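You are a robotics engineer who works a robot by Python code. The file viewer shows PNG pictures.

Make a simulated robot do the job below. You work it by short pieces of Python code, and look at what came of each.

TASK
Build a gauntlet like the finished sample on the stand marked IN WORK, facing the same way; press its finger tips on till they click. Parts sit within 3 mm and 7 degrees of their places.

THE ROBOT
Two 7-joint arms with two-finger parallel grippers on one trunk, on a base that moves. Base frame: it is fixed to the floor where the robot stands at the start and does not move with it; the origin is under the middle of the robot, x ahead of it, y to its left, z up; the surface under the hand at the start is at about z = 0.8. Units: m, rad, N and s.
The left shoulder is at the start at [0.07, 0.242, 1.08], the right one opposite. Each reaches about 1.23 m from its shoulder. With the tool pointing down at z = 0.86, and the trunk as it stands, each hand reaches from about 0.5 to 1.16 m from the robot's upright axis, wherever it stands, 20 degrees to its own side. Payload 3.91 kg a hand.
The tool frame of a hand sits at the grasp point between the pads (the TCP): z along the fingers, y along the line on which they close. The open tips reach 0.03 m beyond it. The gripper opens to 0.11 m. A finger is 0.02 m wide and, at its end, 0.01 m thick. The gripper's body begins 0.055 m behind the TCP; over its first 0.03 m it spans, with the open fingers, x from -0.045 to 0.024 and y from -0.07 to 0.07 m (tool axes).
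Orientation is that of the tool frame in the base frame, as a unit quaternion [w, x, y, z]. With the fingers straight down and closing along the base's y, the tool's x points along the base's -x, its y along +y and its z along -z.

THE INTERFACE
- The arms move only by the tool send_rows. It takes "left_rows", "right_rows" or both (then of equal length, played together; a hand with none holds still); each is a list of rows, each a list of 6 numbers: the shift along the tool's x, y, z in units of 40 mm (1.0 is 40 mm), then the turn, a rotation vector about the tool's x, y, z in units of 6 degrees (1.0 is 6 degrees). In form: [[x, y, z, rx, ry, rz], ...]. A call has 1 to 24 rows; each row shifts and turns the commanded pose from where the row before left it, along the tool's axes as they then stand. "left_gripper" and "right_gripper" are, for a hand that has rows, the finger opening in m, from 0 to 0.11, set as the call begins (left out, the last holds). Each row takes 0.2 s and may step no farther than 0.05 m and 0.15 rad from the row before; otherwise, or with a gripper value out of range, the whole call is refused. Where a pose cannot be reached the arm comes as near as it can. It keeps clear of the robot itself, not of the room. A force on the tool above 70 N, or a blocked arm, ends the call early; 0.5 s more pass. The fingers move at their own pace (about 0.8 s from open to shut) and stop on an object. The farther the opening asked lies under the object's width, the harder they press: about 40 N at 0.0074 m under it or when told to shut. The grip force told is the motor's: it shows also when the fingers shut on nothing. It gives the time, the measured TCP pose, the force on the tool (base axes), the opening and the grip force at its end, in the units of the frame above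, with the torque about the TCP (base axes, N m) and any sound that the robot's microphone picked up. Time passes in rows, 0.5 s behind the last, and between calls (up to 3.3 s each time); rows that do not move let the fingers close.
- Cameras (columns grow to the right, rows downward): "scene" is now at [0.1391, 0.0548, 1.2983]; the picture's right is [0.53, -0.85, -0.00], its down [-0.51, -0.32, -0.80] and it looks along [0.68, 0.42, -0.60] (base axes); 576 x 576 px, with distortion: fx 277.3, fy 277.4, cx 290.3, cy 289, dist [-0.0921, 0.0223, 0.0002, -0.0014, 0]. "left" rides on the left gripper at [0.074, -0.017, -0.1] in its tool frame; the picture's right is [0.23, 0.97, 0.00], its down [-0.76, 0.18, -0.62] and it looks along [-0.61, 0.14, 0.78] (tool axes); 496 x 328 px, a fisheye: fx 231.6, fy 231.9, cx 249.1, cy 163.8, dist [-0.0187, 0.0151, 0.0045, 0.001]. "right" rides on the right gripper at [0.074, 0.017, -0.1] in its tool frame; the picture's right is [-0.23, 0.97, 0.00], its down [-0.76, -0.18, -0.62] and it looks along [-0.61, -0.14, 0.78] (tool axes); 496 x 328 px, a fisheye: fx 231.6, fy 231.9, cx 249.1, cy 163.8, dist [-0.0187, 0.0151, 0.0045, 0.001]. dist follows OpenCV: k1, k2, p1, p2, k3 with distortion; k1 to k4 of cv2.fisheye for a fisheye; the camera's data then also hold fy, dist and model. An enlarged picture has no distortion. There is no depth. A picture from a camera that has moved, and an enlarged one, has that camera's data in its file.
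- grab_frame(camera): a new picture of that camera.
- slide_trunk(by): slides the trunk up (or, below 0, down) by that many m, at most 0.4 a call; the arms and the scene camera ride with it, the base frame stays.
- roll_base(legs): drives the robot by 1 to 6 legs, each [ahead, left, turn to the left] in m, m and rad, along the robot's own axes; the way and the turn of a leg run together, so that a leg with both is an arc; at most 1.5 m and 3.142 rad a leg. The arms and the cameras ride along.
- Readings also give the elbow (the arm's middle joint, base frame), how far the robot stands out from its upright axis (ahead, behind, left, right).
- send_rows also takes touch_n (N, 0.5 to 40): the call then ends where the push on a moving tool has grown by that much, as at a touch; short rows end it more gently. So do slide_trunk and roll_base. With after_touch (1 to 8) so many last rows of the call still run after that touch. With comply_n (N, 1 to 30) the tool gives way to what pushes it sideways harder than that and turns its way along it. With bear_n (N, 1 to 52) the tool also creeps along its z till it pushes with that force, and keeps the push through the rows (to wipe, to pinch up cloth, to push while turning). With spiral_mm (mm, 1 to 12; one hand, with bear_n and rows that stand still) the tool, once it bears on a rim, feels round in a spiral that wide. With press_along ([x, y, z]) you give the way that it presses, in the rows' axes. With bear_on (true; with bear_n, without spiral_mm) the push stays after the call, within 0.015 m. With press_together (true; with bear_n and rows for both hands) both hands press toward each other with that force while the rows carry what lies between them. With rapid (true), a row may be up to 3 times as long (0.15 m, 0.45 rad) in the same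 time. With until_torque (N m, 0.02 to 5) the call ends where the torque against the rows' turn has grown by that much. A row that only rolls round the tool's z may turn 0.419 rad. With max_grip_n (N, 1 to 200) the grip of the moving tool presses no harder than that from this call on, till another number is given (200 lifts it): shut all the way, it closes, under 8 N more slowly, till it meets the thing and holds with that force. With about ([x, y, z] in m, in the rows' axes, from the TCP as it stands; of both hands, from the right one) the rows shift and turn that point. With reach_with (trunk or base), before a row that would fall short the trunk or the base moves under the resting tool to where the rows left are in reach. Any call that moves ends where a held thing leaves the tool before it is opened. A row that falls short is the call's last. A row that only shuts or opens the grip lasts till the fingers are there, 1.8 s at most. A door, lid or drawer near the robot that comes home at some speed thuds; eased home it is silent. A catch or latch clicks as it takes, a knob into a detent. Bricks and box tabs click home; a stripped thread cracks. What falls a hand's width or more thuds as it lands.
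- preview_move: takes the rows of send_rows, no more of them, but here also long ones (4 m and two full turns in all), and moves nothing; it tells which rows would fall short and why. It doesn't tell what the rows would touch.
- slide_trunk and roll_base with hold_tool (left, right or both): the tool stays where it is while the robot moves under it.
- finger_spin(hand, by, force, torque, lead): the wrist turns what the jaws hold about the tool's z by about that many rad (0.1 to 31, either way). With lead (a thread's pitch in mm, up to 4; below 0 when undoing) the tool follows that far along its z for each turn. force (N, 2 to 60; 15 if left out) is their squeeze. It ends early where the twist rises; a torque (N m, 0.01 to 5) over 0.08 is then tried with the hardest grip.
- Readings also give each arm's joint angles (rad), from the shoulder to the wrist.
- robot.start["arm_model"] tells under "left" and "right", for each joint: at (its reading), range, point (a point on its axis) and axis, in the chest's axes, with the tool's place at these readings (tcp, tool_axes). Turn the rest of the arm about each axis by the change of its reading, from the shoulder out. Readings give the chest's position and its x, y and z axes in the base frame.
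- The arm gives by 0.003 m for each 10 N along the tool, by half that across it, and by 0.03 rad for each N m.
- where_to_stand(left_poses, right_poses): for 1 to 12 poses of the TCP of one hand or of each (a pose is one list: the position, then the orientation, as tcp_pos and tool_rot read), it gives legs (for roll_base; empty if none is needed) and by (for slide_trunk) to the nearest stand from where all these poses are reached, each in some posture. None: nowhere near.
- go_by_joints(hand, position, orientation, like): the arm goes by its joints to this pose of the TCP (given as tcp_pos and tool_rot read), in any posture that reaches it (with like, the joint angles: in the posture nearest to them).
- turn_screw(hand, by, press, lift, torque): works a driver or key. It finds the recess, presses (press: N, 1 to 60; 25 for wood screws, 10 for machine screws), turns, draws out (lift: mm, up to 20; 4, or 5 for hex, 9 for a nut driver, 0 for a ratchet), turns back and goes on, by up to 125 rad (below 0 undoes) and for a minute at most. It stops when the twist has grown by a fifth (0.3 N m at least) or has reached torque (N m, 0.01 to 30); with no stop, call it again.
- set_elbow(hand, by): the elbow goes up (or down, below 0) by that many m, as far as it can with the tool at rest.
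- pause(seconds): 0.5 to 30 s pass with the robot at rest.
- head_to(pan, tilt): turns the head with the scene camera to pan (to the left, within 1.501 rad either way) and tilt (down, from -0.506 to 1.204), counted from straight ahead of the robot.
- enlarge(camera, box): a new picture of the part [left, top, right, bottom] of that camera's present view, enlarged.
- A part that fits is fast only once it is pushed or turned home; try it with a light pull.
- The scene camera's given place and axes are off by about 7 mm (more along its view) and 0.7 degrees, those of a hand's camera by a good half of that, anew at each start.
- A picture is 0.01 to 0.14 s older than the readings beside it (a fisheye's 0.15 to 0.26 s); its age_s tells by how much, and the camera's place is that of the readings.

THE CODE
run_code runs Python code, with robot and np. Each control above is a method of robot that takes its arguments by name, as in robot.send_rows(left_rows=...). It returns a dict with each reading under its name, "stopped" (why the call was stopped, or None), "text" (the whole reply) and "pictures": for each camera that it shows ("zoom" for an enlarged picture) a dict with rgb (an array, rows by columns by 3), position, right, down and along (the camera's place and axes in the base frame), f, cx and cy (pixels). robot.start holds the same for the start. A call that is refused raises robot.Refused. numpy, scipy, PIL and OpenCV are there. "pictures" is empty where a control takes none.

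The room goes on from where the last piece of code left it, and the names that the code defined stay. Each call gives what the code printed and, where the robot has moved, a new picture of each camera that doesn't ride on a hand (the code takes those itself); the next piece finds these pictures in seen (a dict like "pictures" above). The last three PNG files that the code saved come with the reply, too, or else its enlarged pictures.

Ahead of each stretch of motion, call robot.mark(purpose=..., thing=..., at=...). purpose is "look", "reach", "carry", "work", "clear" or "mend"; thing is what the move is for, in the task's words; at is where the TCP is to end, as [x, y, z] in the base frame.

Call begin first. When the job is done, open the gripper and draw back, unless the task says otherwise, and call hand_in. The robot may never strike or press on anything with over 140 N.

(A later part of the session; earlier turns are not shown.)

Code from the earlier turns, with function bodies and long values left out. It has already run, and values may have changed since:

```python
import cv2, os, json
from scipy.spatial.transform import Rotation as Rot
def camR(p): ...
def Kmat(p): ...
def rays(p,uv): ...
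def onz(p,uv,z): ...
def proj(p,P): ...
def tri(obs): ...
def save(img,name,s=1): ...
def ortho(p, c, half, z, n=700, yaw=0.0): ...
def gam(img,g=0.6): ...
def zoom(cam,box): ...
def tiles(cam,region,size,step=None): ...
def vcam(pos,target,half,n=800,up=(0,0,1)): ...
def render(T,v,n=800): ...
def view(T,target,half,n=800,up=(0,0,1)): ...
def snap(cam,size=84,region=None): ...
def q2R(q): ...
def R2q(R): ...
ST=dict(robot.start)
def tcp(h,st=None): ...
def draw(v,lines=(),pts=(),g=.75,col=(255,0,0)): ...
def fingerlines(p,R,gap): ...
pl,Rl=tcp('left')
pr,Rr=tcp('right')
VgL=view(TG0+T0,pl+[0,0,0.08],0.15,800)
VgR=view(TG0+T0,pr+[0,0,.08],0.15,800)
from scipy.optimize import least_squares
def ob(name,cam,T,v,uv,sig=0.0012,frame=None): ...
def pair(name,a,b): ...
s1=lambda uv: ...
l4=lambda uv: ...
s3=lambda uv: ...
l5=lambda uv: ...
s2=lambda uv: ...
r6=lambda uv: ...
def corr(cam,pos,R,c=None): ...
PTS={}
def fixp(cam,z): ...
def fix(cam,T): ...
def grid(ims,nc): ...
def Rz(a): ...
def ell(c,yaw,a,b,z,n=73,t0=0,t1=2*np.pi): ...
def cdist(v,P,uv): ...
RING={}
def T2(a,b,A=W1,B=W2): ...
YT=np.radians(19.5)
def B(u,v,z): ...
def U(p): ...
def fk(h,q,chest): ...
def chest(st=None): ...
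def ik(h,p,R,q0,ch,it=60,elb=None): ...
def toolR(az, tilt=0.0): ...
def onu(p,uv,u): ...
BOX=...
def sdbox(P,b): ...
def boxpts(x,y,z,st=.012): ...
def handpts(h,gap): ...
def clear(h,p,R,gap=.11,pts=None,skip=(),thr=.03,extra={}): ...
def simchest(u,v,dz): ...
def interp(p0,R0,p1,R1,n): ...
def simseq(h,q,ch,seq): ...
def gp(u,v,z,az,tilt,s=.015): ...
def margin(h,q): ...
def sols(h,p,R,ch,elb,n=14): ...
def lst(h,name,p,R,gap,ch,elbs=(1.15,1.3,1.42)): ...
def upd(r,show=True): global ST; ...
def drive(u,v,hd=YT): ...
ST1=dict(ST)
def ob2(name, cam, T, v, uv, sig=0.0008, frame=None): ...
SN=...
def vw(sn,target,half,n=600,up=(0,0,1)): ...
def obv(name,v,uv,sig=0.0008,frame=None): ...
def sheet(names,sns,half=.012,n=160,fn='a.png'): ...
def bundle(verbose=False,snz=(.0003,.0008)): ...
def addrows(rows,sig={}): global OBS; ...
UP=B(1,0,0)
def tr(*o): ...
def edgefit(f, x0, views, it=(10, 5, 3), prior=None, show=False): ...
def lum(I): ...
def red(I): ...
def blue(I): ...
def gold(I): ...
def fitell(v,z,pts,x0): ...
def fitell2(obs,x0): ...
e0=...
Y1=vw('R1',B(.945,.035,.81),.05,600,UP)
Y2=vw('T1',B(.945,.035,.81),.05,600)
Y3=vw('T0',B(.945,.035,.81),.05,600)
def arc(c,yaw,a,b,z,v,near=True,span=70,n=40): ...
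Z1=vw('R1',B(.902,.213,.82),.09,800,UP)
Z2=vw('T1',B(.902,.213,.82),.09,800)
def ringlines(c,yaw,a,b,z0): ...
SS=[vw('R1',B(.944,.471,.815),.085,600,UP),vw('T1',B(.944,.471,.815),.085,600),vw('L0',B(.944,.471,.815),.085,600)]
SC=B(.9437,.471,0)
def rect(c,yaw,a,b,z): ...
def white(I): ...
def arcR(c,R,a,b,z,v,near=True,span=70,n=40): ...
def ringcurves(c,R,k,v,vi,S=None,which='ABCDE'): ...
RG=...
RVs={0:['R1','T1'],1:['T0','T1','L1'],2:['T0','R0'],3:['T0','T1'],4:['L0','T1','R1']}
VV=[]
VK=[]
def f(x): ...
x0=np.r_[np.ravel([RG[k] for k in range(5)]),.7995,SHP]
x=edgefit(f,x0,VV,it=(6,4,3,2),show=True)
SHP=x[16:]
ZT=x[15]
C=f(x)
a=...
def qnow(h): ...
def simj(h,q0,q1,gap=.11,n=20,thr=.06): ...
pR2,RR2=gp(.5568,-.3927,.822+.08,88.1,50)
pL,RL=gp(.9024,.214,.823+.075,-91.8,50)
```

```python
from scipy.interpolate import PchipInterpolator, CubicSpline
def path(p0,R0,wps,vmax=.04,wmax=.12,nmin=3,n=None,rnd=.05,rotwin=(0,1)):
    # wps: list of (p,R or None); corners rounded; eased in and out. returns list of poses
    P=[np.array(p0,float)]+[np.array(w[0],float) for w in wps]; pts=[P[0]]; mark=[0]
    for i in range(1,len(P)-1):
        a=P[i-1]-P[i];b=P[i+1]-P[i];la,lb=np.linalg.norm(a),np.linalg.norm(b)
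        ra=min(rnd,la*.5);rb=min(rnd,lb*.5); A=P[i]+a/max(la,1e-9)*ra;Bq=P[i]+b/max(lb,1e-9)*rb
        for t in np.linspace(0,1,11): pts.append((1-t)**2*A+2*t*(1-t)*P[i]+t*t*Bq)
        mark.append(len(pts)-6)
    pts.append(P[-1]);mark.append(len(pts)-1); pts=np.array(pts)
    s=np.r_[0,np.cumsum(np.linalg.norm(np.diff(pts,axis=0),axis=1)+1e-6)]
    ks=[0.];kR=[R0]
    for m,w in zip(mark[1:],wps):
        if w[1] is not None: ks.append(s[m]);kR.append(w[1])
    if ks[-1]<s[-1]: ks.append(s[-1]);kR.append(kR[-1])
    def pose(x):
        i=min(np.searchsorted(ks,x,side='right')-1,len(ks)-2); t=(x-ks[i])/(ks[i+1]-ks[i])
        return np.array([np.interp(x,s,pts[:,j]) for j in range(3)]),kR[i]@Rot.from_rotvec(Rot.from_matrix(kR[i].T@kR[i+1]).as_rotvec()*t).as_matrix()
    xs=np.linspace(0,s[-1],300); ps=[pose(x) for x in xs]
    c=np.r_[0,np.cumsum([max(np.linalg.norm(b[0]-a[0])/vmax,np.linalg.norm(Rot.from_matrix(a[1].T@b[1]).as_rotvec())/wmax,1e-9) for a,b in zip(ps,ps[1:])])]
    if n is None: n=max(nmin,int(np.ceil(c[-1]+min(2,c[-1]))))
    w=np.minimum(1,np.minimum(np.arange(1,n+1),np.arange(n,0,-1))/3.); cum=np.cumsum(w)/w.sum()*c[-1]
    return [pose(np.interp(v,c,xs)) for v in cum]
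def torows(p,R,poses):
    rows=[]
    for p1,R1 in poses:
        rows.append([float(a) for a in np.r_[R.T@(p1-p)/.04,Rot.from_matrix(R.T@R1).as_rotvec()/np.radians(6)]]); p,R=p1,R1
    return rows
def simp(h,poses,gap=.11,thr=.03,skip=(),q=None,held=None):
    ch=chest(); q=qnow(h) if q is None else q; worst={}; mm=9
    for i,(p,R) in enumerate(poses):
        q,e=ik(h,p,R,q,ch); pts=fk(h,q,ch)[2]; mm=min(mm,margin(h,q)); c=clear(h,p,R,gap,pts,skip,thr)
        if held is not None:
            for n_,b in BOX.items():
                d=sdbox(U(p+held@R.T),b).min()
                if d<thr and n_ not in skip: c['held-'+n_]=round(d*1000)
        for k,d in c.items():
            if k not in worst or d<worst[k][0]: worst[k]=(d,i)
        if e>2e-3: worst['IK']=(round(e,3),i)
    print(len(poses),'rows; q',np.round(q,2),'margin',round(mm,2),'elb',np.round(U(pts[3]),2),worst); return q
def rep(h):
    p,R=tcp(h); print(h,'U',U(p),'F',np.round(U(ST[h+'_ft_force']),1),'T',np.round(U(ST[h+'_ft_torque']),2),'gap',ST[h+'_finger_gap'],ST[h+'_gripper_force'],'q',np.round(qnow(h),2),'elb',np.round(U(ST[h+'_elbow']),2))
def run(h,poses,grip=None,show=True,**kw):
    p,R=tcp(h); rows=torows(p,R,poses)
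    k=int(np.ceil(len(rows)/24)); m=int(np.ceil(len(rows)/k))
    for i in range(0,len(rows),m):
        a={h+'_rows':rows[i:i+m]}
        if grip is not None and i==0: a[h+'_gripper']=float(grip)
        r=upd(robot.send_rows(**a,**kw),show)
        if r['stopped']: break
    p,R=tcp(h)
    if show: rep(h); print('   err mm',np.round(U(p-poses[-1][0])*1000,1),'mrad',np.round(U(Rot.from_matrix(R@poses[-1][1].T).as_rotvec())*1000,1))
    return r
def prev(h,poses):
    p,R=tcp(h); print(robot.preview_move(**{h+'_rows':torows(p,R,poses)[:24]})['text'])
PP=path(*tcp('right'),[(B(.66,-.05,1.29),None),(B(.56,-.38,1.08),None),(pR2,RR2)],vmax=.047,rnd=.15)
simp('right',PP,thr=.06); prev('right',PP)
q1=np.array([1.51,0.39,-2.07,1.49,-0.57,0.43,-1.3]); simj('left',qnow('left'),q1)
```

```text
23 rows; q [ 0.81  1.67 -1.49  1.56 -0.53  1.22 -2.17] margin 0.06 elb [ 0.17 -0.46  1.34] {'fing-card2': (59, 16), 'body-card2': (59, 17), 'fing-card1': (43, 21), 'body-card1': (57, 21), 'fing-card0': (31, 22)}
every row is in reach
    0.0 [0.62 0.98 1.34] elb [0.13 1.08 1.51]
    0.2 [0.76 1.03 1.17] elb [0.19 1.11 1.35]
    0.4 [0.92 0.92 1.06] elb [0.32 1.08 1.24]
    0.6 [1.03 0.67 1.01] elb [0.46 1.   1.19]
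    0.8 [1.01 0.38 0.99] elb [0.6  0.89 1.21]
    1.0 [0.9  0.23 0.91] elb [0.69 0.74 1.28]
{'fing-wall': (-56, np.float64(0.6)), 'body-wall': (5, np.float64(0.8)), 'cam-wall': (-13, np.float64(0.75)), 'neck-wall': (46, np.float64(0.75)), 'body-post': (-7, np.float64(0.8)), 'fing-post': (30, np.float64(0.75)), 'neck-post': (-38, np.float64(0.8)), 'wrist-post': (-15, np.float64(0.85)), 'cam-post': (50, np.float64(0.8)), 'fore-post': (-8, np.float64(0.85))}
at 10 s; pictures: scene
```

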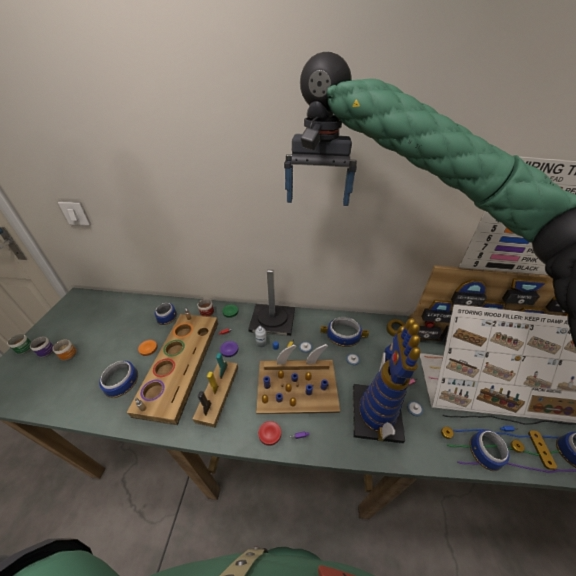

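```python
robot.mark(purpose='reach',thing='third forearm ring',at=list(pR2))
run('right',PP)
print(ST['chest position'])
for tgt in [(.62,.55,1.15),(.68,.50,1.14)]:
    pm,Rm=B(*tgt),RL
    for el in (1.3,):
        for q in sols('left',pm,Rm,chest(),el):
            if q[4]+q[6]<0 and U(fk('left',q,chest())[2][3])[1]>.6: print(tgt,el,np.round(q,2)); simj('left',qnow('left'),q)
```

```text
t 16.2 stopped: None | ["right joints allow a turn about the tool's z of: [5.061, -0.873]"]
right U [ 0.5571 -0.406   0.9134] F [0.8 0.5 1.4] T [-0.   -0.01  0.01] gap 0.1101 0.1 q [ 1.14  1.68 -1.77  1.57 -0.58  1.25 -2.13] elb [ 0.15 -0.46  1.33]
   err mm [ 0.7 -1.8  1.8] mrad [-1.5 -2.2  0.3]
[-0.0048, 0.3401, 1.3274]
(0.62, 0.55, 1.15) 1.3 [ 1.31  1.37 -1.43  2.34 -1.04  0.87 -0.89]
    0.0 [0.62 0.98 1.34] elb [0.13 1.07 1.5 ]
    0.2 [0.72 1.01 1.3 ] elb [0.13 1.09 1.44]
    0.4 [0.8  0.93 1.32] elb [0.16 1.1  1.38]
    0.6 [0.8  0.77 1.32] elb [0.2  1.1  1.34]
    0.8 [0.72 0.61 1.26] elb [0.25 1.1  1.31]
    1.0 [0.62 0.55 1.15] elb [0.31 1.08 1.3 ]
{}
(0.68, 0.5, 1.14) 1.3 [ 1.43  1.2  -1.56  2.23 -1.07  0.82 -0.84]
    0.0 [0.62 0.98 1.34] elb [0.13 1.07 1.5 ]
    0.2 [0.73 1.02 1.29] elb [0.14 1.09 1.42]
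    0.4 [0.83 0.94 1.29] elb [0.18 1.1  1.36]
    0.6 [0.84 0.75 1.3 ] elb [0.24 1.1  1.31]
    0.8 [0.77 0.57 1.25] elb [0.32 1.08 1.29]
    1.0 [0.68 0.5  1.14] elb [0.4  1.05 1.3 ]
{}
at 16 s; pictures: scene
```

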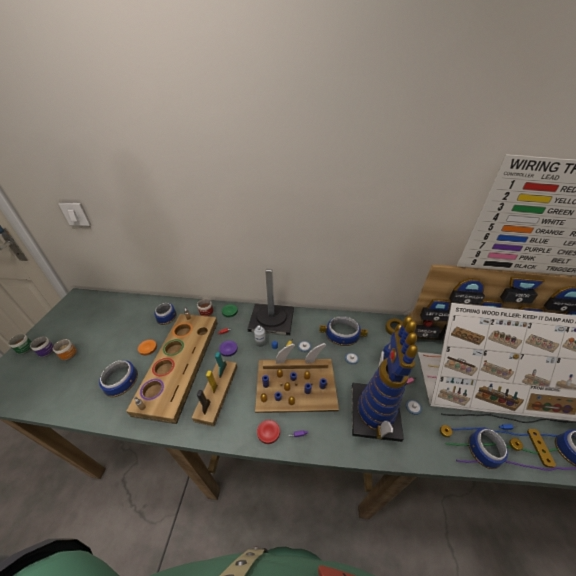

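```python
pm=B(.70,.46,1.13); q,_=ik('left',pm,RL,[1.43,1.2,-1.56,2.23,-1.07,.82,-.84],chest(),elb=1.3); simj('left',qnow('left'),q)
robot.mark(purpose='reach',thing='base forearm ring with fin sockets',at=list(pL))
r=upd(robot.go_by_joints(hand='left',position=[float(a) for a in pm],orientation=R2q(RL),like=[float(a) for a in q])); rep('left'); rep('right')
PP=path(*tcp('left'),[(B(.86,.25,1.04),None),(pL,RL)],rnd=.1); simp('left',PP,thr=.05)
def shot(name,cam,targets=None,size=84,region=None,half=.03):
    # sharp tiles round 3-D targets (or over a region)
    if targets is None: T=snap(cam,size if cam!='scene' else 96,region)
    else:
        g=fixp(cam,robot.grab_frame(camera=cam)['pictures'][cam]); W,H=(576,576) if cam=='scene' else (496,328); T=[]
        for t in np.reshape(targets,(-1,3)):
            uv=proj(g,t); r_=half/np.linalg.norm(t-g['position'])*g['f']*1.25; r_=max(r_,42 if cam!='scene' else 48)
            if r_<=60:
                x=np.clip(uv[0]-r_,0,W-2*r_);y=np.clip(uv[1]-r_,0,H-2*r_); T.append(zoom(cam,[x,y,x+2*r_,y+2*r_]))
            else: T+=tiles(cam,[max(0,uv[0]-r_),max(0,uv[1]-r_),min(W,uv[0]+r_),min(H,uv[1]+r_)],100,84)
    SN[name]=(cam,T); STS[name]=dict(ST); return T
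STS={}
shot('L2','left',region=[90,0,420,200])
v=vw('L2',B(.70,.36,.82),.16,1000,B(1,0,0)); save(gam(v['rgb'],.75),'a.png')
```

```text
0.0 [0.62 0.98 1.34] elb [0.13 1.07 1.5 ]
    0.2 [0.73 1.02 1.28] elb [0.15 1.1  1.42]
    0.4 [0.84 0.93 1.28] elb [0.2  1.1  1.34]
    0.6 [0.86 0.74 1.29] elb [0.27 1.09 1.29]
    0.8 [0.79 0.54 1.24] elb [0.36 1.07 1.28]
    1.0 [0.7  0.46 1.13] elb [0.44 1.03 1.3 ]
{}
t 22.8 stopped: None | []
left U [0.6999 0.4601 1.1302] F [0.5 0.6 0.7] T [ 0.02 -0.02 -0.01] gap 0.1099 0.1 q [ 1.41  1.12 -1.54  2.22 -1.16  0.78 -0.74] elb [0.44 1.04 1.29]
right U [ 0.5565 -0.4062  0.9132] F [-0.4  0.9  0. ] T [-0.02 -0.   -0.02] gap 0.1101 0.0 q [ 1.21  1.69 -1.83  1.58 -0.59  1.25 -2.12] elb [ 0.15 -0.46  1.33]
13 rows; q [ 1.19  0.47 -1.59  1.49 -1.2   0.68 -0.94] margin 0.33 elb [0.64 0.77 1.15] {'fore-post': (24, 12), 'wrist-post': (48, 11)}
at 23 s; pictures: scene, a.png
```

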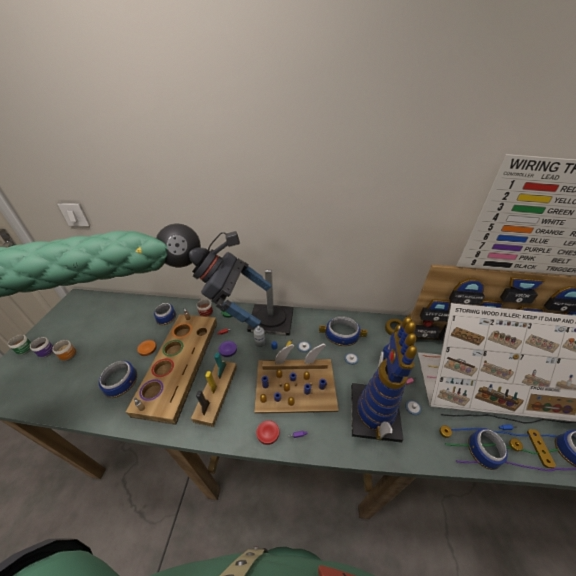

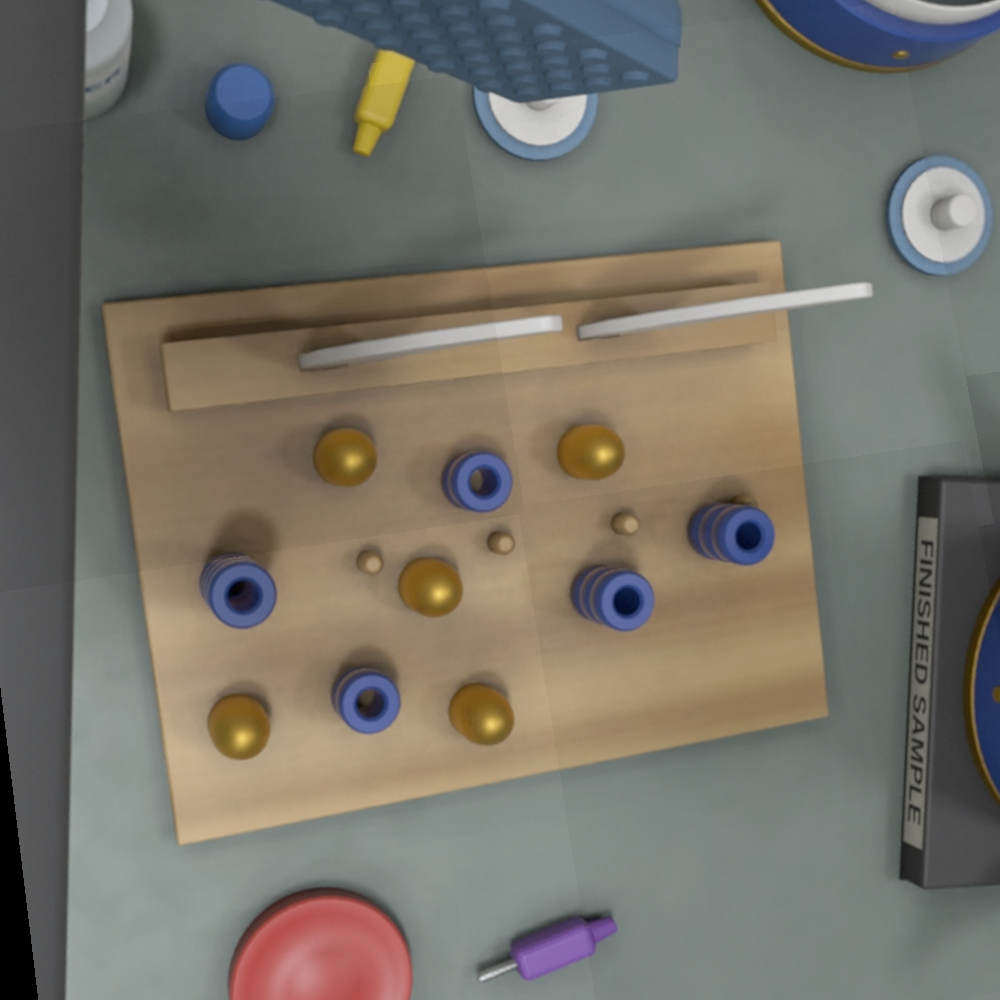

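```python
v=vw('L2',B(.63,.13,.95),.17,800); 
shot('T2','scene',[B(.63,.13,1.1),B(.63,.13,1.0)]+[B(.68,y,.83) for y in(.3,.42)],half=.04)
v2=vw('T2',B(.635,.13,1.08),.085,800)
save(np.hstack([gam(v['rgb'],.7),gam(v2['rgb'],.7)]),'a.png')
sheet(['seg3a','seg3b','seg2a','trayFR','mp1','mp2','pegP','pegR','pegM','pegI','sampFLb'],['T0','L0','T1','L2','R1'],fn='b.png')
```

```text
at 23 s; pictures: a.png, b.png
```

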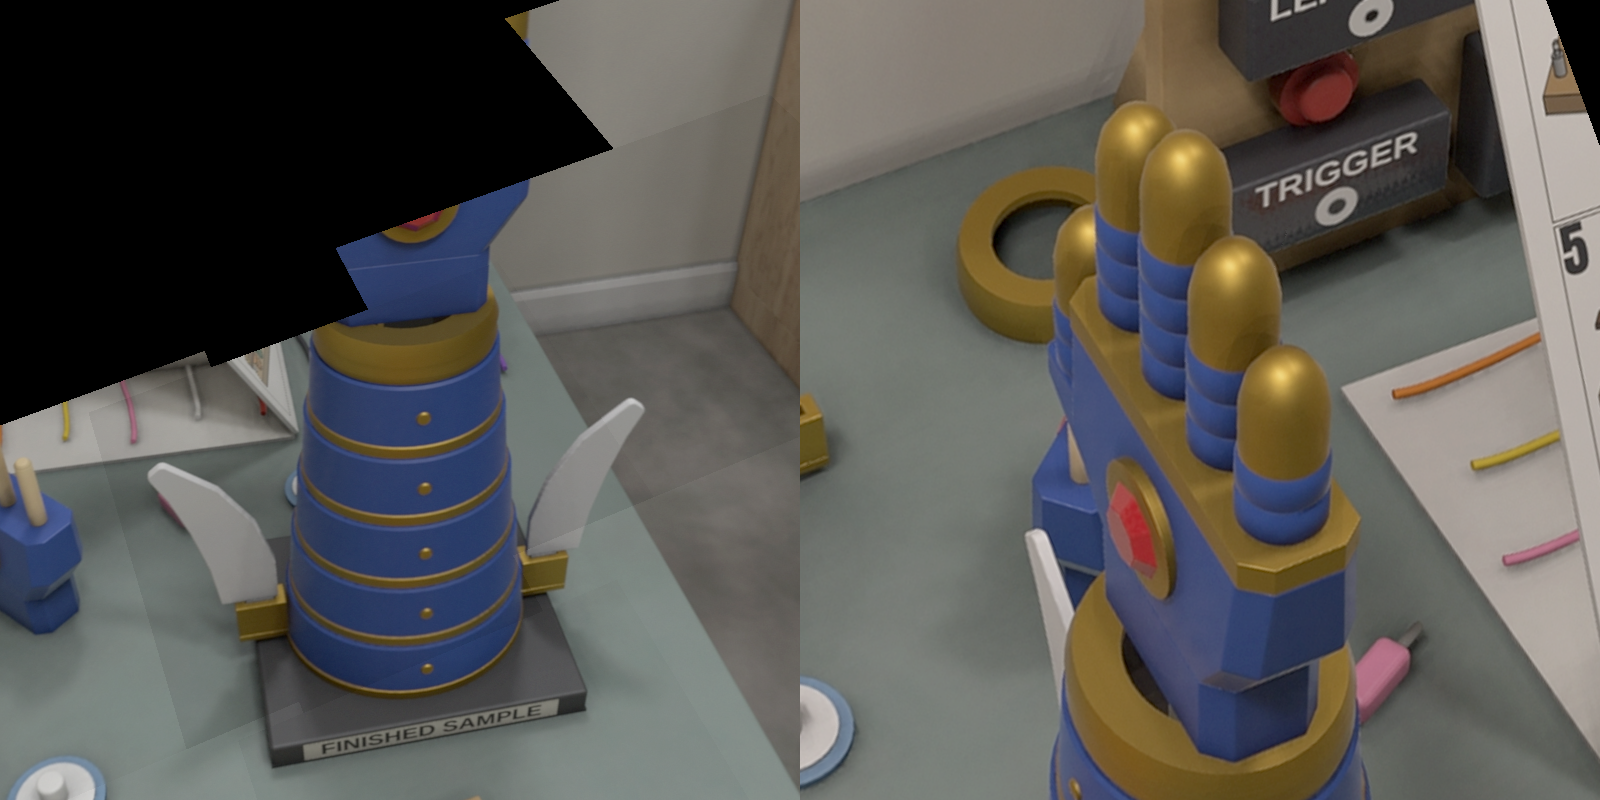

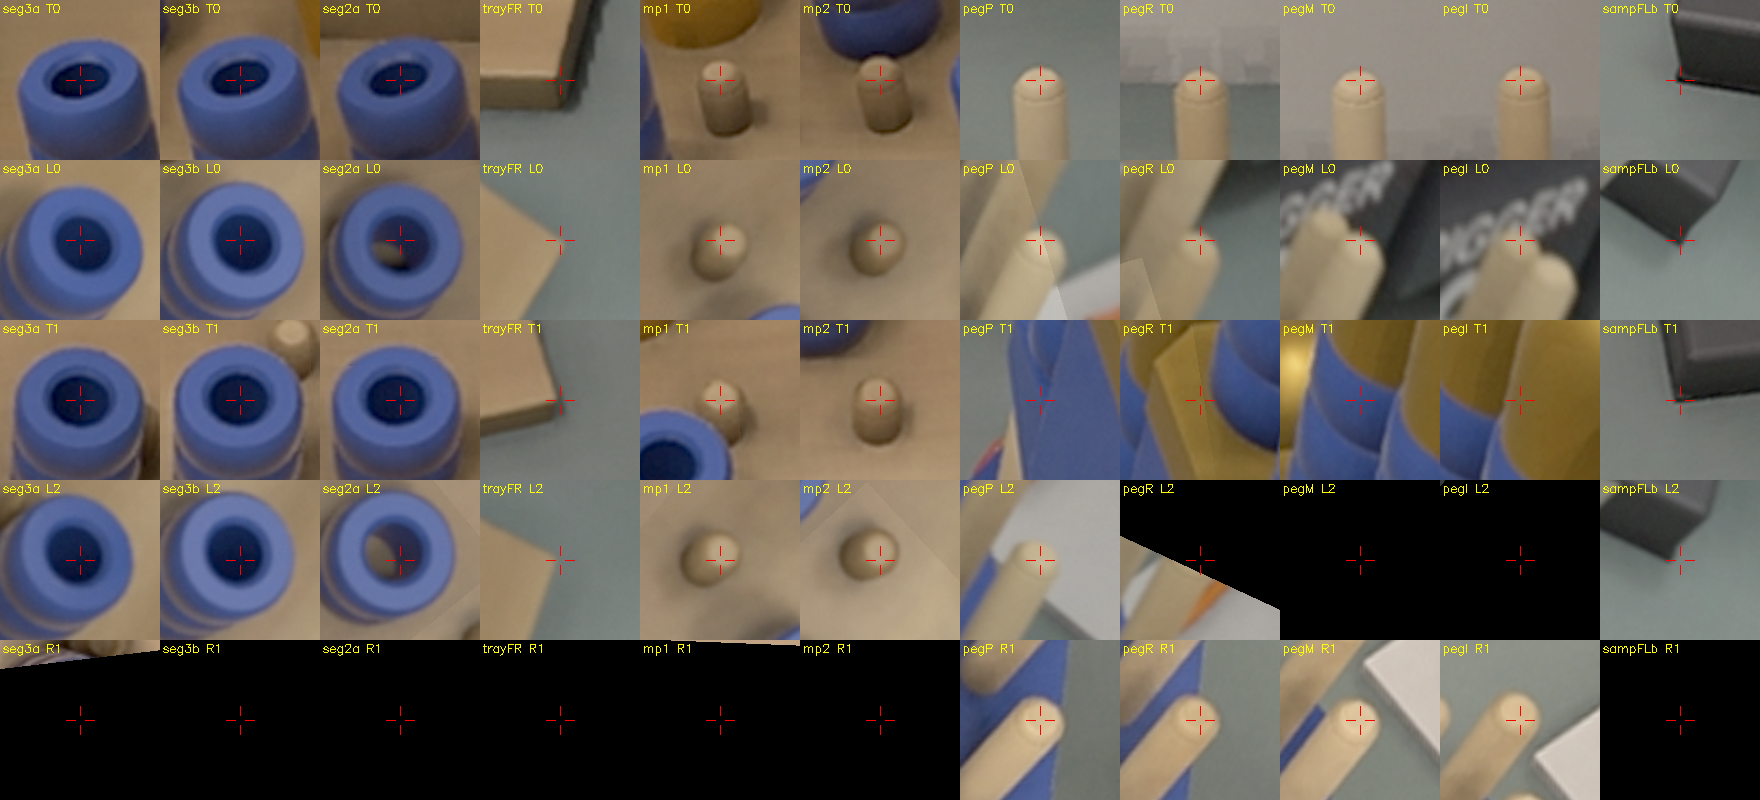

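```python
addrows({'L2':dict(seg3a=(74,75),seg3b=(77,75),seg2a=(73,73),trayFR=(77,77),mp1=(80,72),mp2=(79,73),pegP=(75,72),sampFLb=(73,79)),
'T1':dict(seg2a=(76,80),mp1=(80,75),mp2=(78,72),sampFLb=(74,83)),'T0':dict(seg2a=(78,77),mp1=(80,68),mp2=(80,66),pegR=(82,78),pegI=(84,76),sampFLb=(76,81)),
'L0':dict(seg2a=(83,81),mp1=(86,81),mp2=(84,78),pegR=(76,83),pegI=(78,82),sampFLb=(80,82)),'R1':dict(pegR=(77,74),pegI=(78,69))})
bundle()
PP=path(*tcp('left'),[(B(.86,.25,1.04),None),(pL,RL)],rnd=.1)
run('left',PP)
shot('L3','left',region=[100,0,400,210]); shot('T3','scene',[B(.9,.25,.9)],half=.14)
v=vw('L3',B(.9024,.214,.82),.1,800,B(1,0,0)); v2=vw('T3',B(.9,.28,.92),.17,800)
c=np.r_[RG[0][:2],ZT]
save(np.hstack([draw(v,[k[0] for k in ringcurves(c,Rz(RG[0][2]),0,v,0)]+[ell(c,RG[0][2],SHP[0]-SHP[9],SHP[1]-.9*SHP[9],ZT+SHP[10])]),draw(v2,fingerlines(*tcp('left'),.11))]),'a.png')
```

```text
scene [-1.29 -2.63  2.63 -1.77 -0.01 -9.65] +- [0.8 0.9 0.6 1.2 1.  0.8]
left [-0.92 -1.95  2.95  1.1  -1.62  5.25] +- [0.3 0.4 0.5 1.2 0.9 0.9]
right [  0.43  -0.05   0.72  -7.33 -13.73 -10.47] +- [0.3 0.4 0.6 1.5 1.4 1.2]
rms 0.5247961057550415 nuis [0.5 0.6 0.3 0.9 0.6 0.3]
t 25.9 stopped: None | ["left joints allow a turn about the tool's z of: [2.094, -5.236]"]
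left U [0.9017 0.2264 0.9081] F [ 0.4 -0.1 -0.2] T [ 0.02 -0.01  0.  ] gap 0.1099 0.0 q [ 1.21  0.48 -1.6   1.52 -1.21  0.67 -0.92] elb [0.64 0.79 1.15]
   err mm [-1.1  0.9  0.5] mrad [ 0.8 -1.5 -2.8]
at 26 s; pictures: scene, a.png
```

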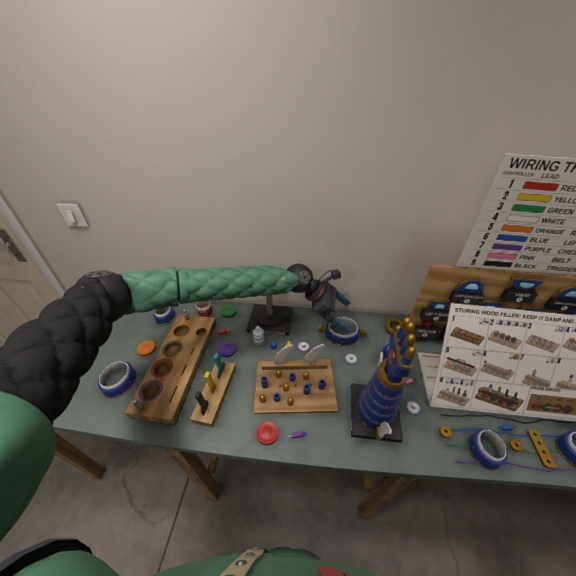

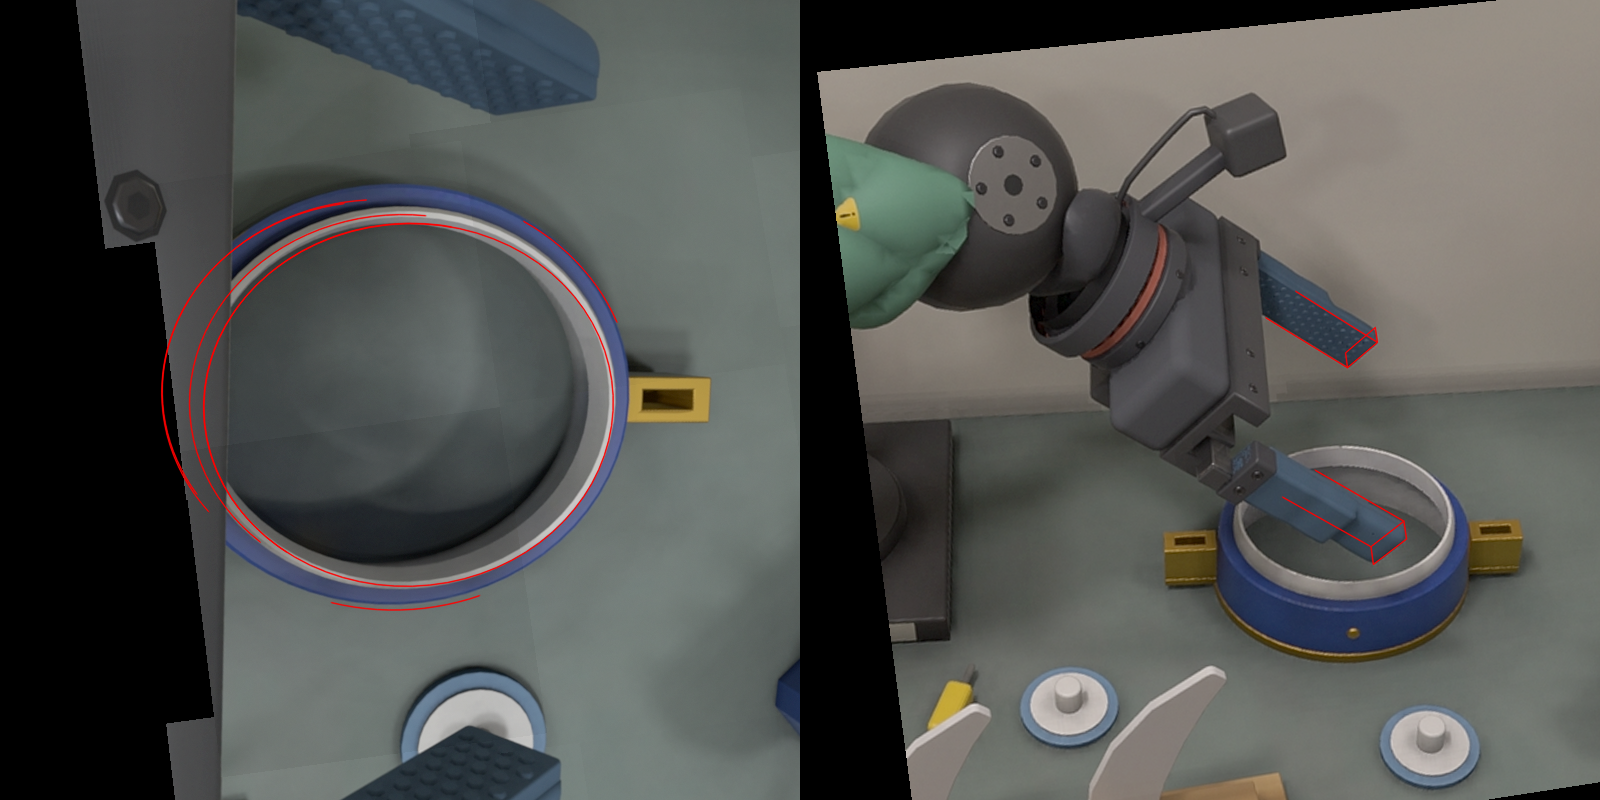

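```python
def occl(h,P,v,st=None,gap=None):
    # True where the hand's body or fingers hide P from the view's camera
    p,R=tcp(h,st); gap=(st or ST)[h+'_finger_gap'] if gap is None else gap; o=R.T@(v['position']-p); Q=(P-p)@R; D=Q-o; hid=np.zeros(len(P),bool); m=.0015
    for lo,hi in [((-.045,-.058,-.11),(.0235,.058,-.0545)),((-.011,gap/2,-.06),(.011,gap/2+.016,.0305)),((-.011,-gap/2-.016,-.06),(.011,-gap/2,.0305))]:
        t1=(np.array(lo)-m-o)/D;t2=(np.array(hi)+m-o)/D; a=np.minimum(t1,t2).max(1);b=np.maximum(t1,t2).min(1); hid|=(a<b)&(a<1)&(b>0)
    return hid
def runs(mask,minlen=6):
    out=[];i=0
    while i<len(mask):
        if mask[i]:
            j=i
            while j<len(mask) and mask[j]: j+=1
            if j-i>=minlen: out.append(np.arange(i,j))
            i=j
        else: i+=1
    return out
def fitring_top(h,v,k,c,R,free='xyw',it=(10,6,3),st=None):
    # hand camera from above: inner top edge of the collar, outer edge of the shoulder
    a=SHP[0]-k*SHP[2];b=SHP[1]-k*SHP[3]; t=np.linspace(0,2*np.pi,240)
    def cur(x):
        RR=Rot.from_rotvec(x[3:6]).as_matrix()@R; cc=c+x[:3]
        E=lambda a_,b_,z:np.c_[a_*np.cos(t),b_*np.sin(t),np.full(len(t),z)]@RR.T+cc
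        return [E(a-SHP[9]+x[6],b-.9*SHP[9]+x[7],SHP[10]),E(a-SHP[5]+x[8]+x[6],b-.9*SHP[5]+x[8]+x[7],SHP[6]),E(a-SHP[7]+x[9]+x[6],b-.9*SHP[7]+x[9]+x[7],SHP[8])]
    C=cur(np.zeros(10)); n=v['rgb'].shape[0]; sel=[]
    for i,P in enumerate(C):
        uv=proj(v,P); ok=~occl(h,P,v,st)&(uv>12).all(1)&(uv<n-12).all(1)
        out=P-(c+R[:,2]*((P-c)@R[:,2])[:,None]); out/=np.linalg.norm(out,axis=1,keepdims=True); d=v['position']-P; d/=np.linalg.norm(d,axis=1,keepdims=True); fac=(out*d).sum(1)
        if i==1: ok&=(fac<-.12)&(fac>-.6)
        if i==2: ok&=fac>-.1
        sel+=[(i,r) for r in runs(ok)]
    def f(x):
        C=cur(x); return [(C[i][r],[white,blue,blue][i],0,[0]) for i,r in sel]
    sg=np.array([1,1,.0005 if 'z' not in free else .002,.0003 if 'r' not in free else .03,.0003 if 'r' not in free else .03,1,.0006,.0006,.0005,.0005])
    x=edgefit(f,np.zeros(10),[v],it=it,prior=lambda x:x/sg*.7,show=True)
    print('shift',np.round(U(x[:3])*1000,2),'rot deg',np.round(np.degrees(U(x[3:6])),2),'size',np.round(x[6:]*1000,2))
    return c+x[:3],Rot.from_rotvec(x[3:6]).as_matrix()@R,[q[0] for q in f(x)]
c0,R0_,L=fitring_top('left',v,0,np.r_[RG[0][:2],ZT],Rz(RG[0][2])); print(U(c0))
print('sock',U(onz(v,(667,399),.826)),U(onz(v,(667,399),.8245)))
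save(draw(v,L),'a.png')
pg,Rg=gp(*U(c0)[:2],.8235,-91.8,50)
BOX['sock']=(.898,.912,.27,.297,.8,.827)
PP=path(*tcp('left'),[(pg,Rg)],vmax=.015); simp('left',PP,thr=.04)
```

```text
n 325 med 0.24
shift [1.21 0.82 0.05] rot deg [-0.01 -0.01  0.65] size [ 1.32  1.47 -1.51 -1.02]
[0.9036 0.2148 0.7982]
sock [0.9019 0.1447 0.826 ] [0.9018 0.1439 0.8245]
7 rows; q [ 1.11  0.44 -1.58  1.4  -1.18  0.66 -1.06] margin 0.84 elb [0.63 0.76 1.11] {'fore-post': (21, 2), 'fing-table': (6, 6), 'body-sock': (7, 6), 'body-table': (34, 6), 'fore-fin2': (32, 6)}
at 26 s; pictures: a.png
```

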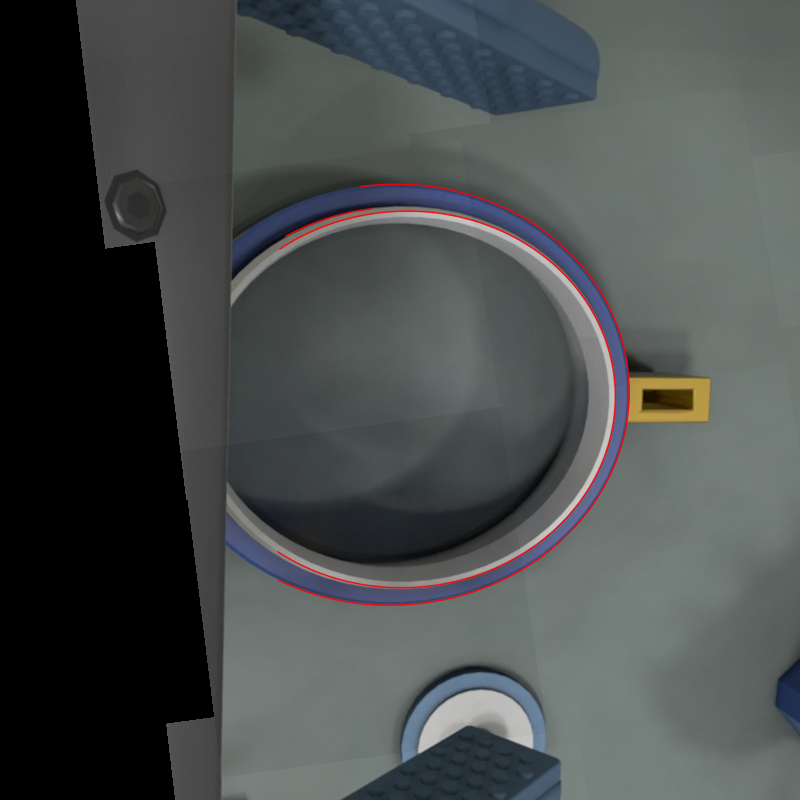

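```python
def edgefit(f,x0,views,it=(10,5,3),prior=None,show=False,sm=1.0):
    x=np.array(x0,float)
    for rad in it:
        data=[]
        for ci,cv_ in enumerate(f(x)):
            P,chn,sg,vis=cv_[:4]
            for vi in vis:
                v=views[vi]; key=('ch',chn.__name__,sm)
                if key not in v: v[key]=cv2.GaussianBlur(chn(v['rgb'].astype(np.float32)),(0,0),sm)
                q=proj(v,P); t=np.gradient(q,axis=0); t/=np.linalg.norm(t,axis=1,keepdims=True); nrm=np.c_[t[:,1],-t[:,0]]
                if len(cv_)>4 and ((q-proj(v,cv_[4]))*nrm).sum()<0: nrm=-nrm
                s=np.arange(-rad-1,rad+1.01,.25); S=(q[:,None]+nrm[:,None]*s[None,:,None]).astype(np.float32)
                pr=cv2.remap(v[key],S[...,0],S[...,1],cv2.INTER_LINEAR); g=(pr[:,8:]-pr[:,:-8]); g=g*sg if sg else np.abs(g)
                j=g.argmax(1); gm=g.max(1); ok=(j>0)&(j<g.shape[1]-1)&(gm>.25*np.percentile(gm,80))&(gm>1.5)
                data.append((ci,vi,ok,(q+nrm*s[4:-4][j][:,None])[ok],nrm[ok]))
        def res(x):
            C=f(x); r=[((proj(views[vi],C[ci][0])[ok]-e)*n).sum(1) for ci,vi,ok,e,n in data]
            return np.concatenate(r+([prior(x)] if prior else []))
        s=least_squares(res,x,loss='soft_l1',f_scale=.7,x_scale=.001); x=s.x
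    if show: print('n',len(s.fun),'med',np.round(np.median(np.abs(s.fun)),2),end=' ')
    return x
def fitring_top(h,v,k,c,R,free='xyw',it=(10,6,3),st=None):
    a=SHP[0]-k*SHP[2];b=SHP[1]-k*SHP[3]; t=np.linspace(0,2*np.pi,240)
    def cur(x):
        RR=Rot.from_rotvec(x[3:6]).as_matrix()@R; cc=c+x[:3]
        E=lambda a_,b_,z:np.c_[a_*np.cos(t),b_*np.sin(t),np.full(len(t),z)]@RR.T+cc
        return [E(a-SHP[9]+x[6],b-.9*SHP[9]+x[7],SHP[10]),E(a-SHP[5]+x[8]+x[6],b-.9*SHP[5]+x[8]+x[7],SHP[6]),E(a-SHP[7]+x[9]+x[6],b-.9*SHP[7]+x[9]+x[7],SHP[8])]
    C=cur(np.zeros(10)); n=v['rgb'].shape[0]; sel=[]
    for i,P in enumerate(C):
        uv=proj(v,P); ok=(uv>12).all(1)&(uv<n-12).all(1)
        if h: ok&=~occl(h,P,v,st)
        out=P-P.mean(0); out/=np.linalg.norm(out,axis=1,keepdims=True); d=v['position']-P; d/=np.linalg.norm(d,axis=1,keepdims=True); fac=(out*d).sum(1)
        if i==1: ok&=(fac<-.12)&(fac>-.5)
        if i==2: ok&=fac>-.1
        sel+=[(i,r) for r in runs(ok)]
    def f(x):
        C=cur(x); return [(C[i][r],[white,blue,blue][i],[1,-1,1][i],[0],C[i].mean(0)) for i,r in sel]
    sg=np.array([1,1,.0002 if 'z' not in free else .002,.0003 if 'r' not in free else .03,.0003 if 'r' not in free else .03,1,.0006,.0006,.0005,.0005])
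    x=edgefit(f,np.zeros(10),[v],it=it,prior=lambda x:x/sg*.7,show=True)
    print('shift',np.round(U(x[:3])*1000,2),'rot deg',np.round(np.degrees(U(x[3:6])),2),'size',np.round(x[6:]*1000,2))
    return c+x[:3],Rot.from_rotvec(x[3:6]).as_matrix()@R,[q[0] for q in f(x)]
c0,R0_,L=fitring_top('left',v,0,np.r_[RG[0][:2],ZT],Rz(RG[0][2])); print(U(c0))
pg,Rg=gp(*U(c0)[:2],.8235,-91.6,50)
PP=path(*tcp('left'),[(pg+[0,0,.02],Rg),(pg,Rg)],vmax=.015)
robot.mark(purpose='reach',thing='base forearm ring with fin sockets',at=list(pg))
run('left',PP,touch_n=6)
g=robot.grab_frame(camera='left')['pictures']['left']; save(gam(g['rgb'],.8),'a.png',2)
```

```text
n 345 med 0.27 shift [ 1.18  0.64 -0.02] rot deg [-0.01 -0.01  1.02] size [-0.33 -0.01 -0.04  0.59]
[0.9035 0.2146 0.7982]
t 29.3 stopped: None | ["left joints allow a turn about the tool's z of: [1.92, -5.236]"]
left U [0.9076 0.2271 0.833 ] F [-0.7 -0.3 -1. ] T [-0.02  0.01  0.04] gap 0.1099 0.1 q [ 1.11  0.44 -1.59  1.41 -1.21  0.65 -1.03] elb [0.62 0.77 1.11]
   err mm [ 3.7  1.  -0.1] mrad [1.4 2.  1.3]
at 29 s; pictures: scene, a.png
```

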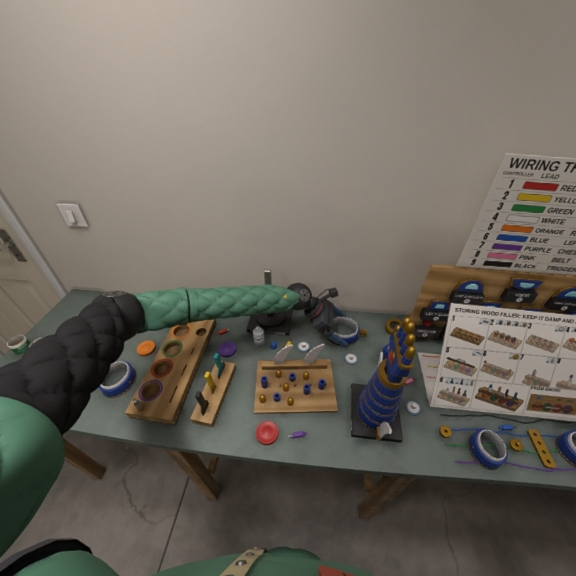

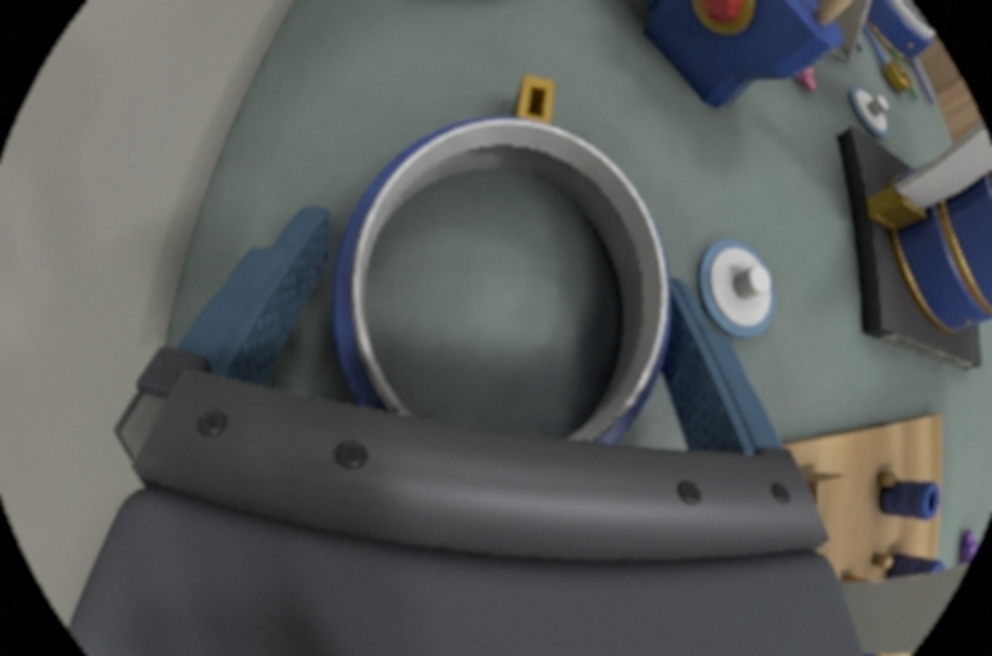

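```python
g=robot.grab_frame(camera='left'); print([k for k in g.keys()])
print(ST['chest position'],ST['robot x, y, heading'])
upd(robot.pause(seconds=0.5)); rep('left'); print(ST['chest position'],ST['robot x, y, heading'])
shot('L4','left',region=[150,20,360,230])
p,R=tcp('left'); v=vw('L4',c0+[0,0,.04],.075,800,B(1,0,0))
c1,R1_,L=fitring_top('left',v,0,c0,Rz(RG[0][2]),it=(16,8,3)); print(U(c1),'in tool',R.T@(c1+[0,0,.0253]-p))
save(draw(v,L+fingerlines(p,R,.11)),'a.png')
```

```text
['stopped', 'text', 'taken', 'pictures']
[0.0005, 0.3363, 1.3276] [-0.0116, 0.3383, 0.339]
t 29.8 stopped: None | []
left U [0.9075 0.2272 0.833 ] F [0.6 0.2 0.3] T [ 0.03  0.01 -0.02] gap 0.1099 0.2 q [ 1.12  0.44 -1.59  1.41 -1.21  0.65 -1.03] elb [0.62 0.77 1.11]
[0.0004, 0.3363, 1.3276] [-0.0116, 0.3383, 0.339]
n 281 med 0.24 shift [ 0.3  -0.61 -0.03] rot deg [-0.   -0.    0.43] size [-0.66 -0.22 -0.22  0.21]
[0.9038 0.214  0.7981] in tool [0.0012 0.0033 0.0163]
at 30 s; pictures: scene, a.png
```

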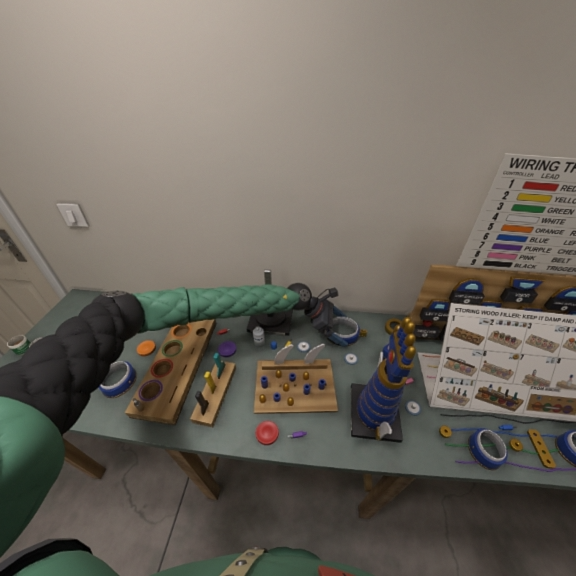

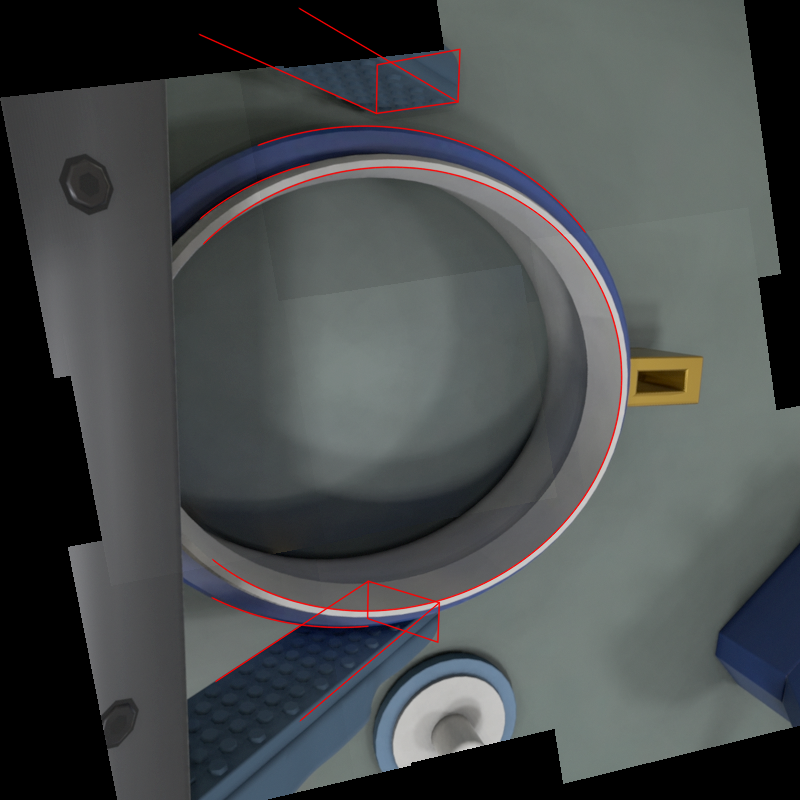

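```python
p,R=tcp('left'); tgt=p+R@[0,.003,0]
run('left',[(tgt,R)]*7,grip=0.0,max_grip_n=25); print(ST['chest position'])
shot('L5','left',region=[150,20,360,230])
p,R=tcp('left'); v=vw('L5',c0+[0,0,.04],.075,800,B(1,0,0))
c1,R1_,L=fitring_top('left',v,0,c0,Rz(RG[0][2]),free='r',it=(16,8,3)); print(U(c1),'in tool',R.T@(c1+[0,0,.0253]-p))
save(draw(v,L),'a.png')
```

```text
t 31.3 stopped: None | ["left joints allow a turn about the tool's z of: [1.92, -5.236]"]
left U [0.9018 0.2262 0.8331] F [-0.1 -0.7 -0.8] T [0.01 0.01 0.02] gap 0.1019 24.0 q [ 1.12  0.45 -1.59  1.42 -1.22  0.65 -1.02] elb [0.63 0.77 1.11]
   err mm [-2.6 -1.1  0.1] mrad [ 2.   3.5 -1.7]
[0.0004, 0.3363, 1.3276]
n 251 med 0.19 shift [ 0.13  0.75 -0.04] rot deg [-0.1   0.41  0.34] size [-0.93 -0.42 -0.22  1.51]
[0.9037 0.2154 0.7981] in tool [-0.0004 -0.0022  0.0145]
at 31 s; pictures: scene, a.png
```

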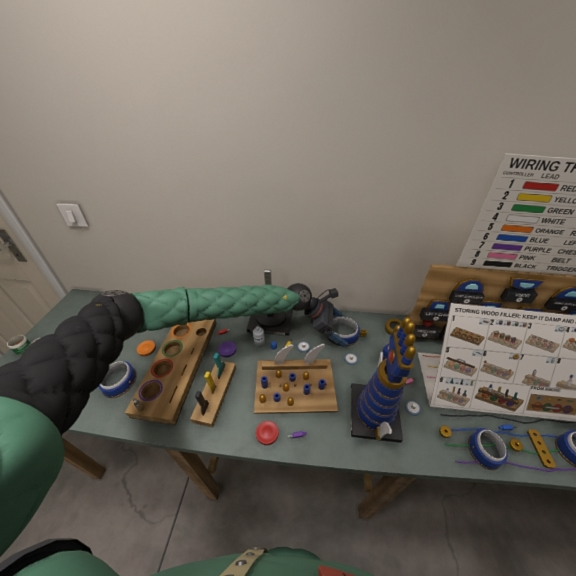

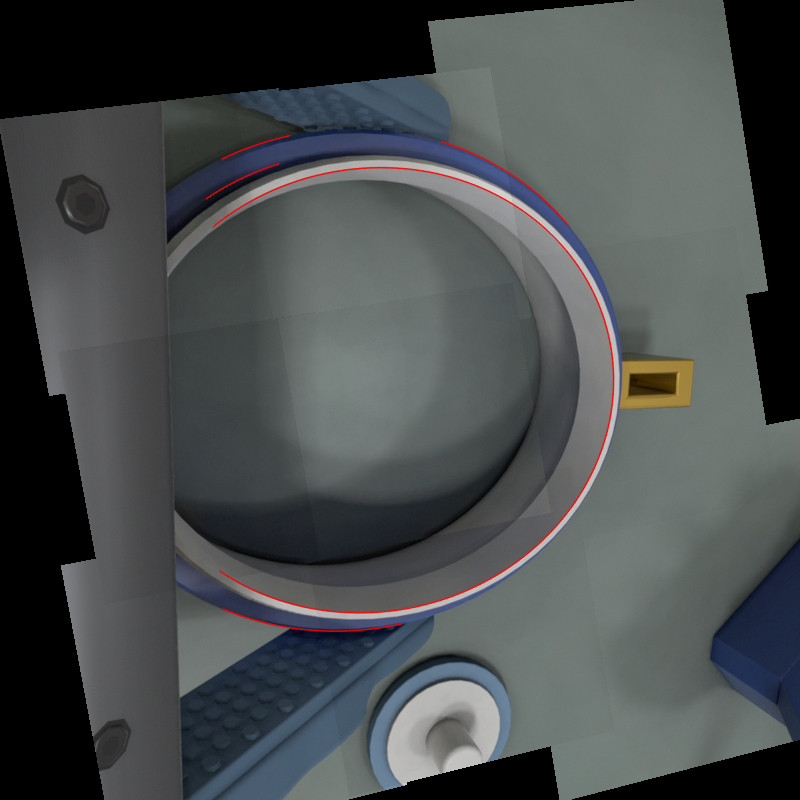

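```python
g=robot.grab_frame(camera='left'); print(g['text'],g['taken'],g['pictures']['left']['position'],SN['L5'][1][0]['position'])
shot('L5','left',region=[130,20,380,230])
v=vw('L5',c0+[0,0,.04],.085,900,B(1,0,0))
def campose(h,sn):
    # tool pose that goes with a hand camera's picture
    z=SN[sn][1][0]; Rc=camR(z); Rt=Rc@HC[h][1].T; return np.array(z['position'])-Rt@HC[h][0],Rt
HC={}
for h,sns in(('left',[('L0',robot.start),('L1',ST1),('L2',STS['L2']),('L3',STS['L3']),('L4',STS['L4'])]),('right',[('R0',robot.start),('R1',ST1)])):
    a=[];b=[]
    for sn,st in sns:
        p,R=tcp(h,st); z=SN[sn][1][0]; a.append(R.T@(z['position']-p)); b.append(R.T@camR(z))
    HC[h]=(np.mean(a,0),Rot.from_matrix(b).mean().as_matrix()); print(h,np.array(a))
p,R=campose('left','L5'); print(U(p),U(tcp('left')[0]))
c1,R1_,L=fitring_top('left',v,0,c0,Rz(RG[0][2]),free='r',it=(16,8,3)); print(U(c1),'in tool',R.T@(c1+[0,0,.0253]-p))
save(draw(v,L+fingerlines(p,R,.1019)),'a.png')
```

```text
taken  [0.7833 0.5487 0.9528] [0.7833 0.5487 0.9528]
left [[ 0.0746 -0.0155 -0.1003]
 [ 0.0725 -0.0167 -0.1012]
 [ 0.0732 -0.0178 -0.0999]
 [ 0.0732 -0.0173 -0.1015]
 [ 0.074  -0.0158 -0.0991]]
right [[ 0.0748  0.0154 -0.0988]
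 [ 0.0732  0.0161 -0.1018]]
[0.9036 0.2269 0.8319] [0.9018 0.2262 0.8331]
n 251 med 0.17 shift [ 0.12  0.72 -0.04] rot deg [-0.31  0.42  0.61] size [-0.9  -0.41 -0.22  1.54]
[0.9037 0.2153 0.7981] in tool [ 0.0009 -0.0004  0.0143]
at 31 s; pictures: a.png
```

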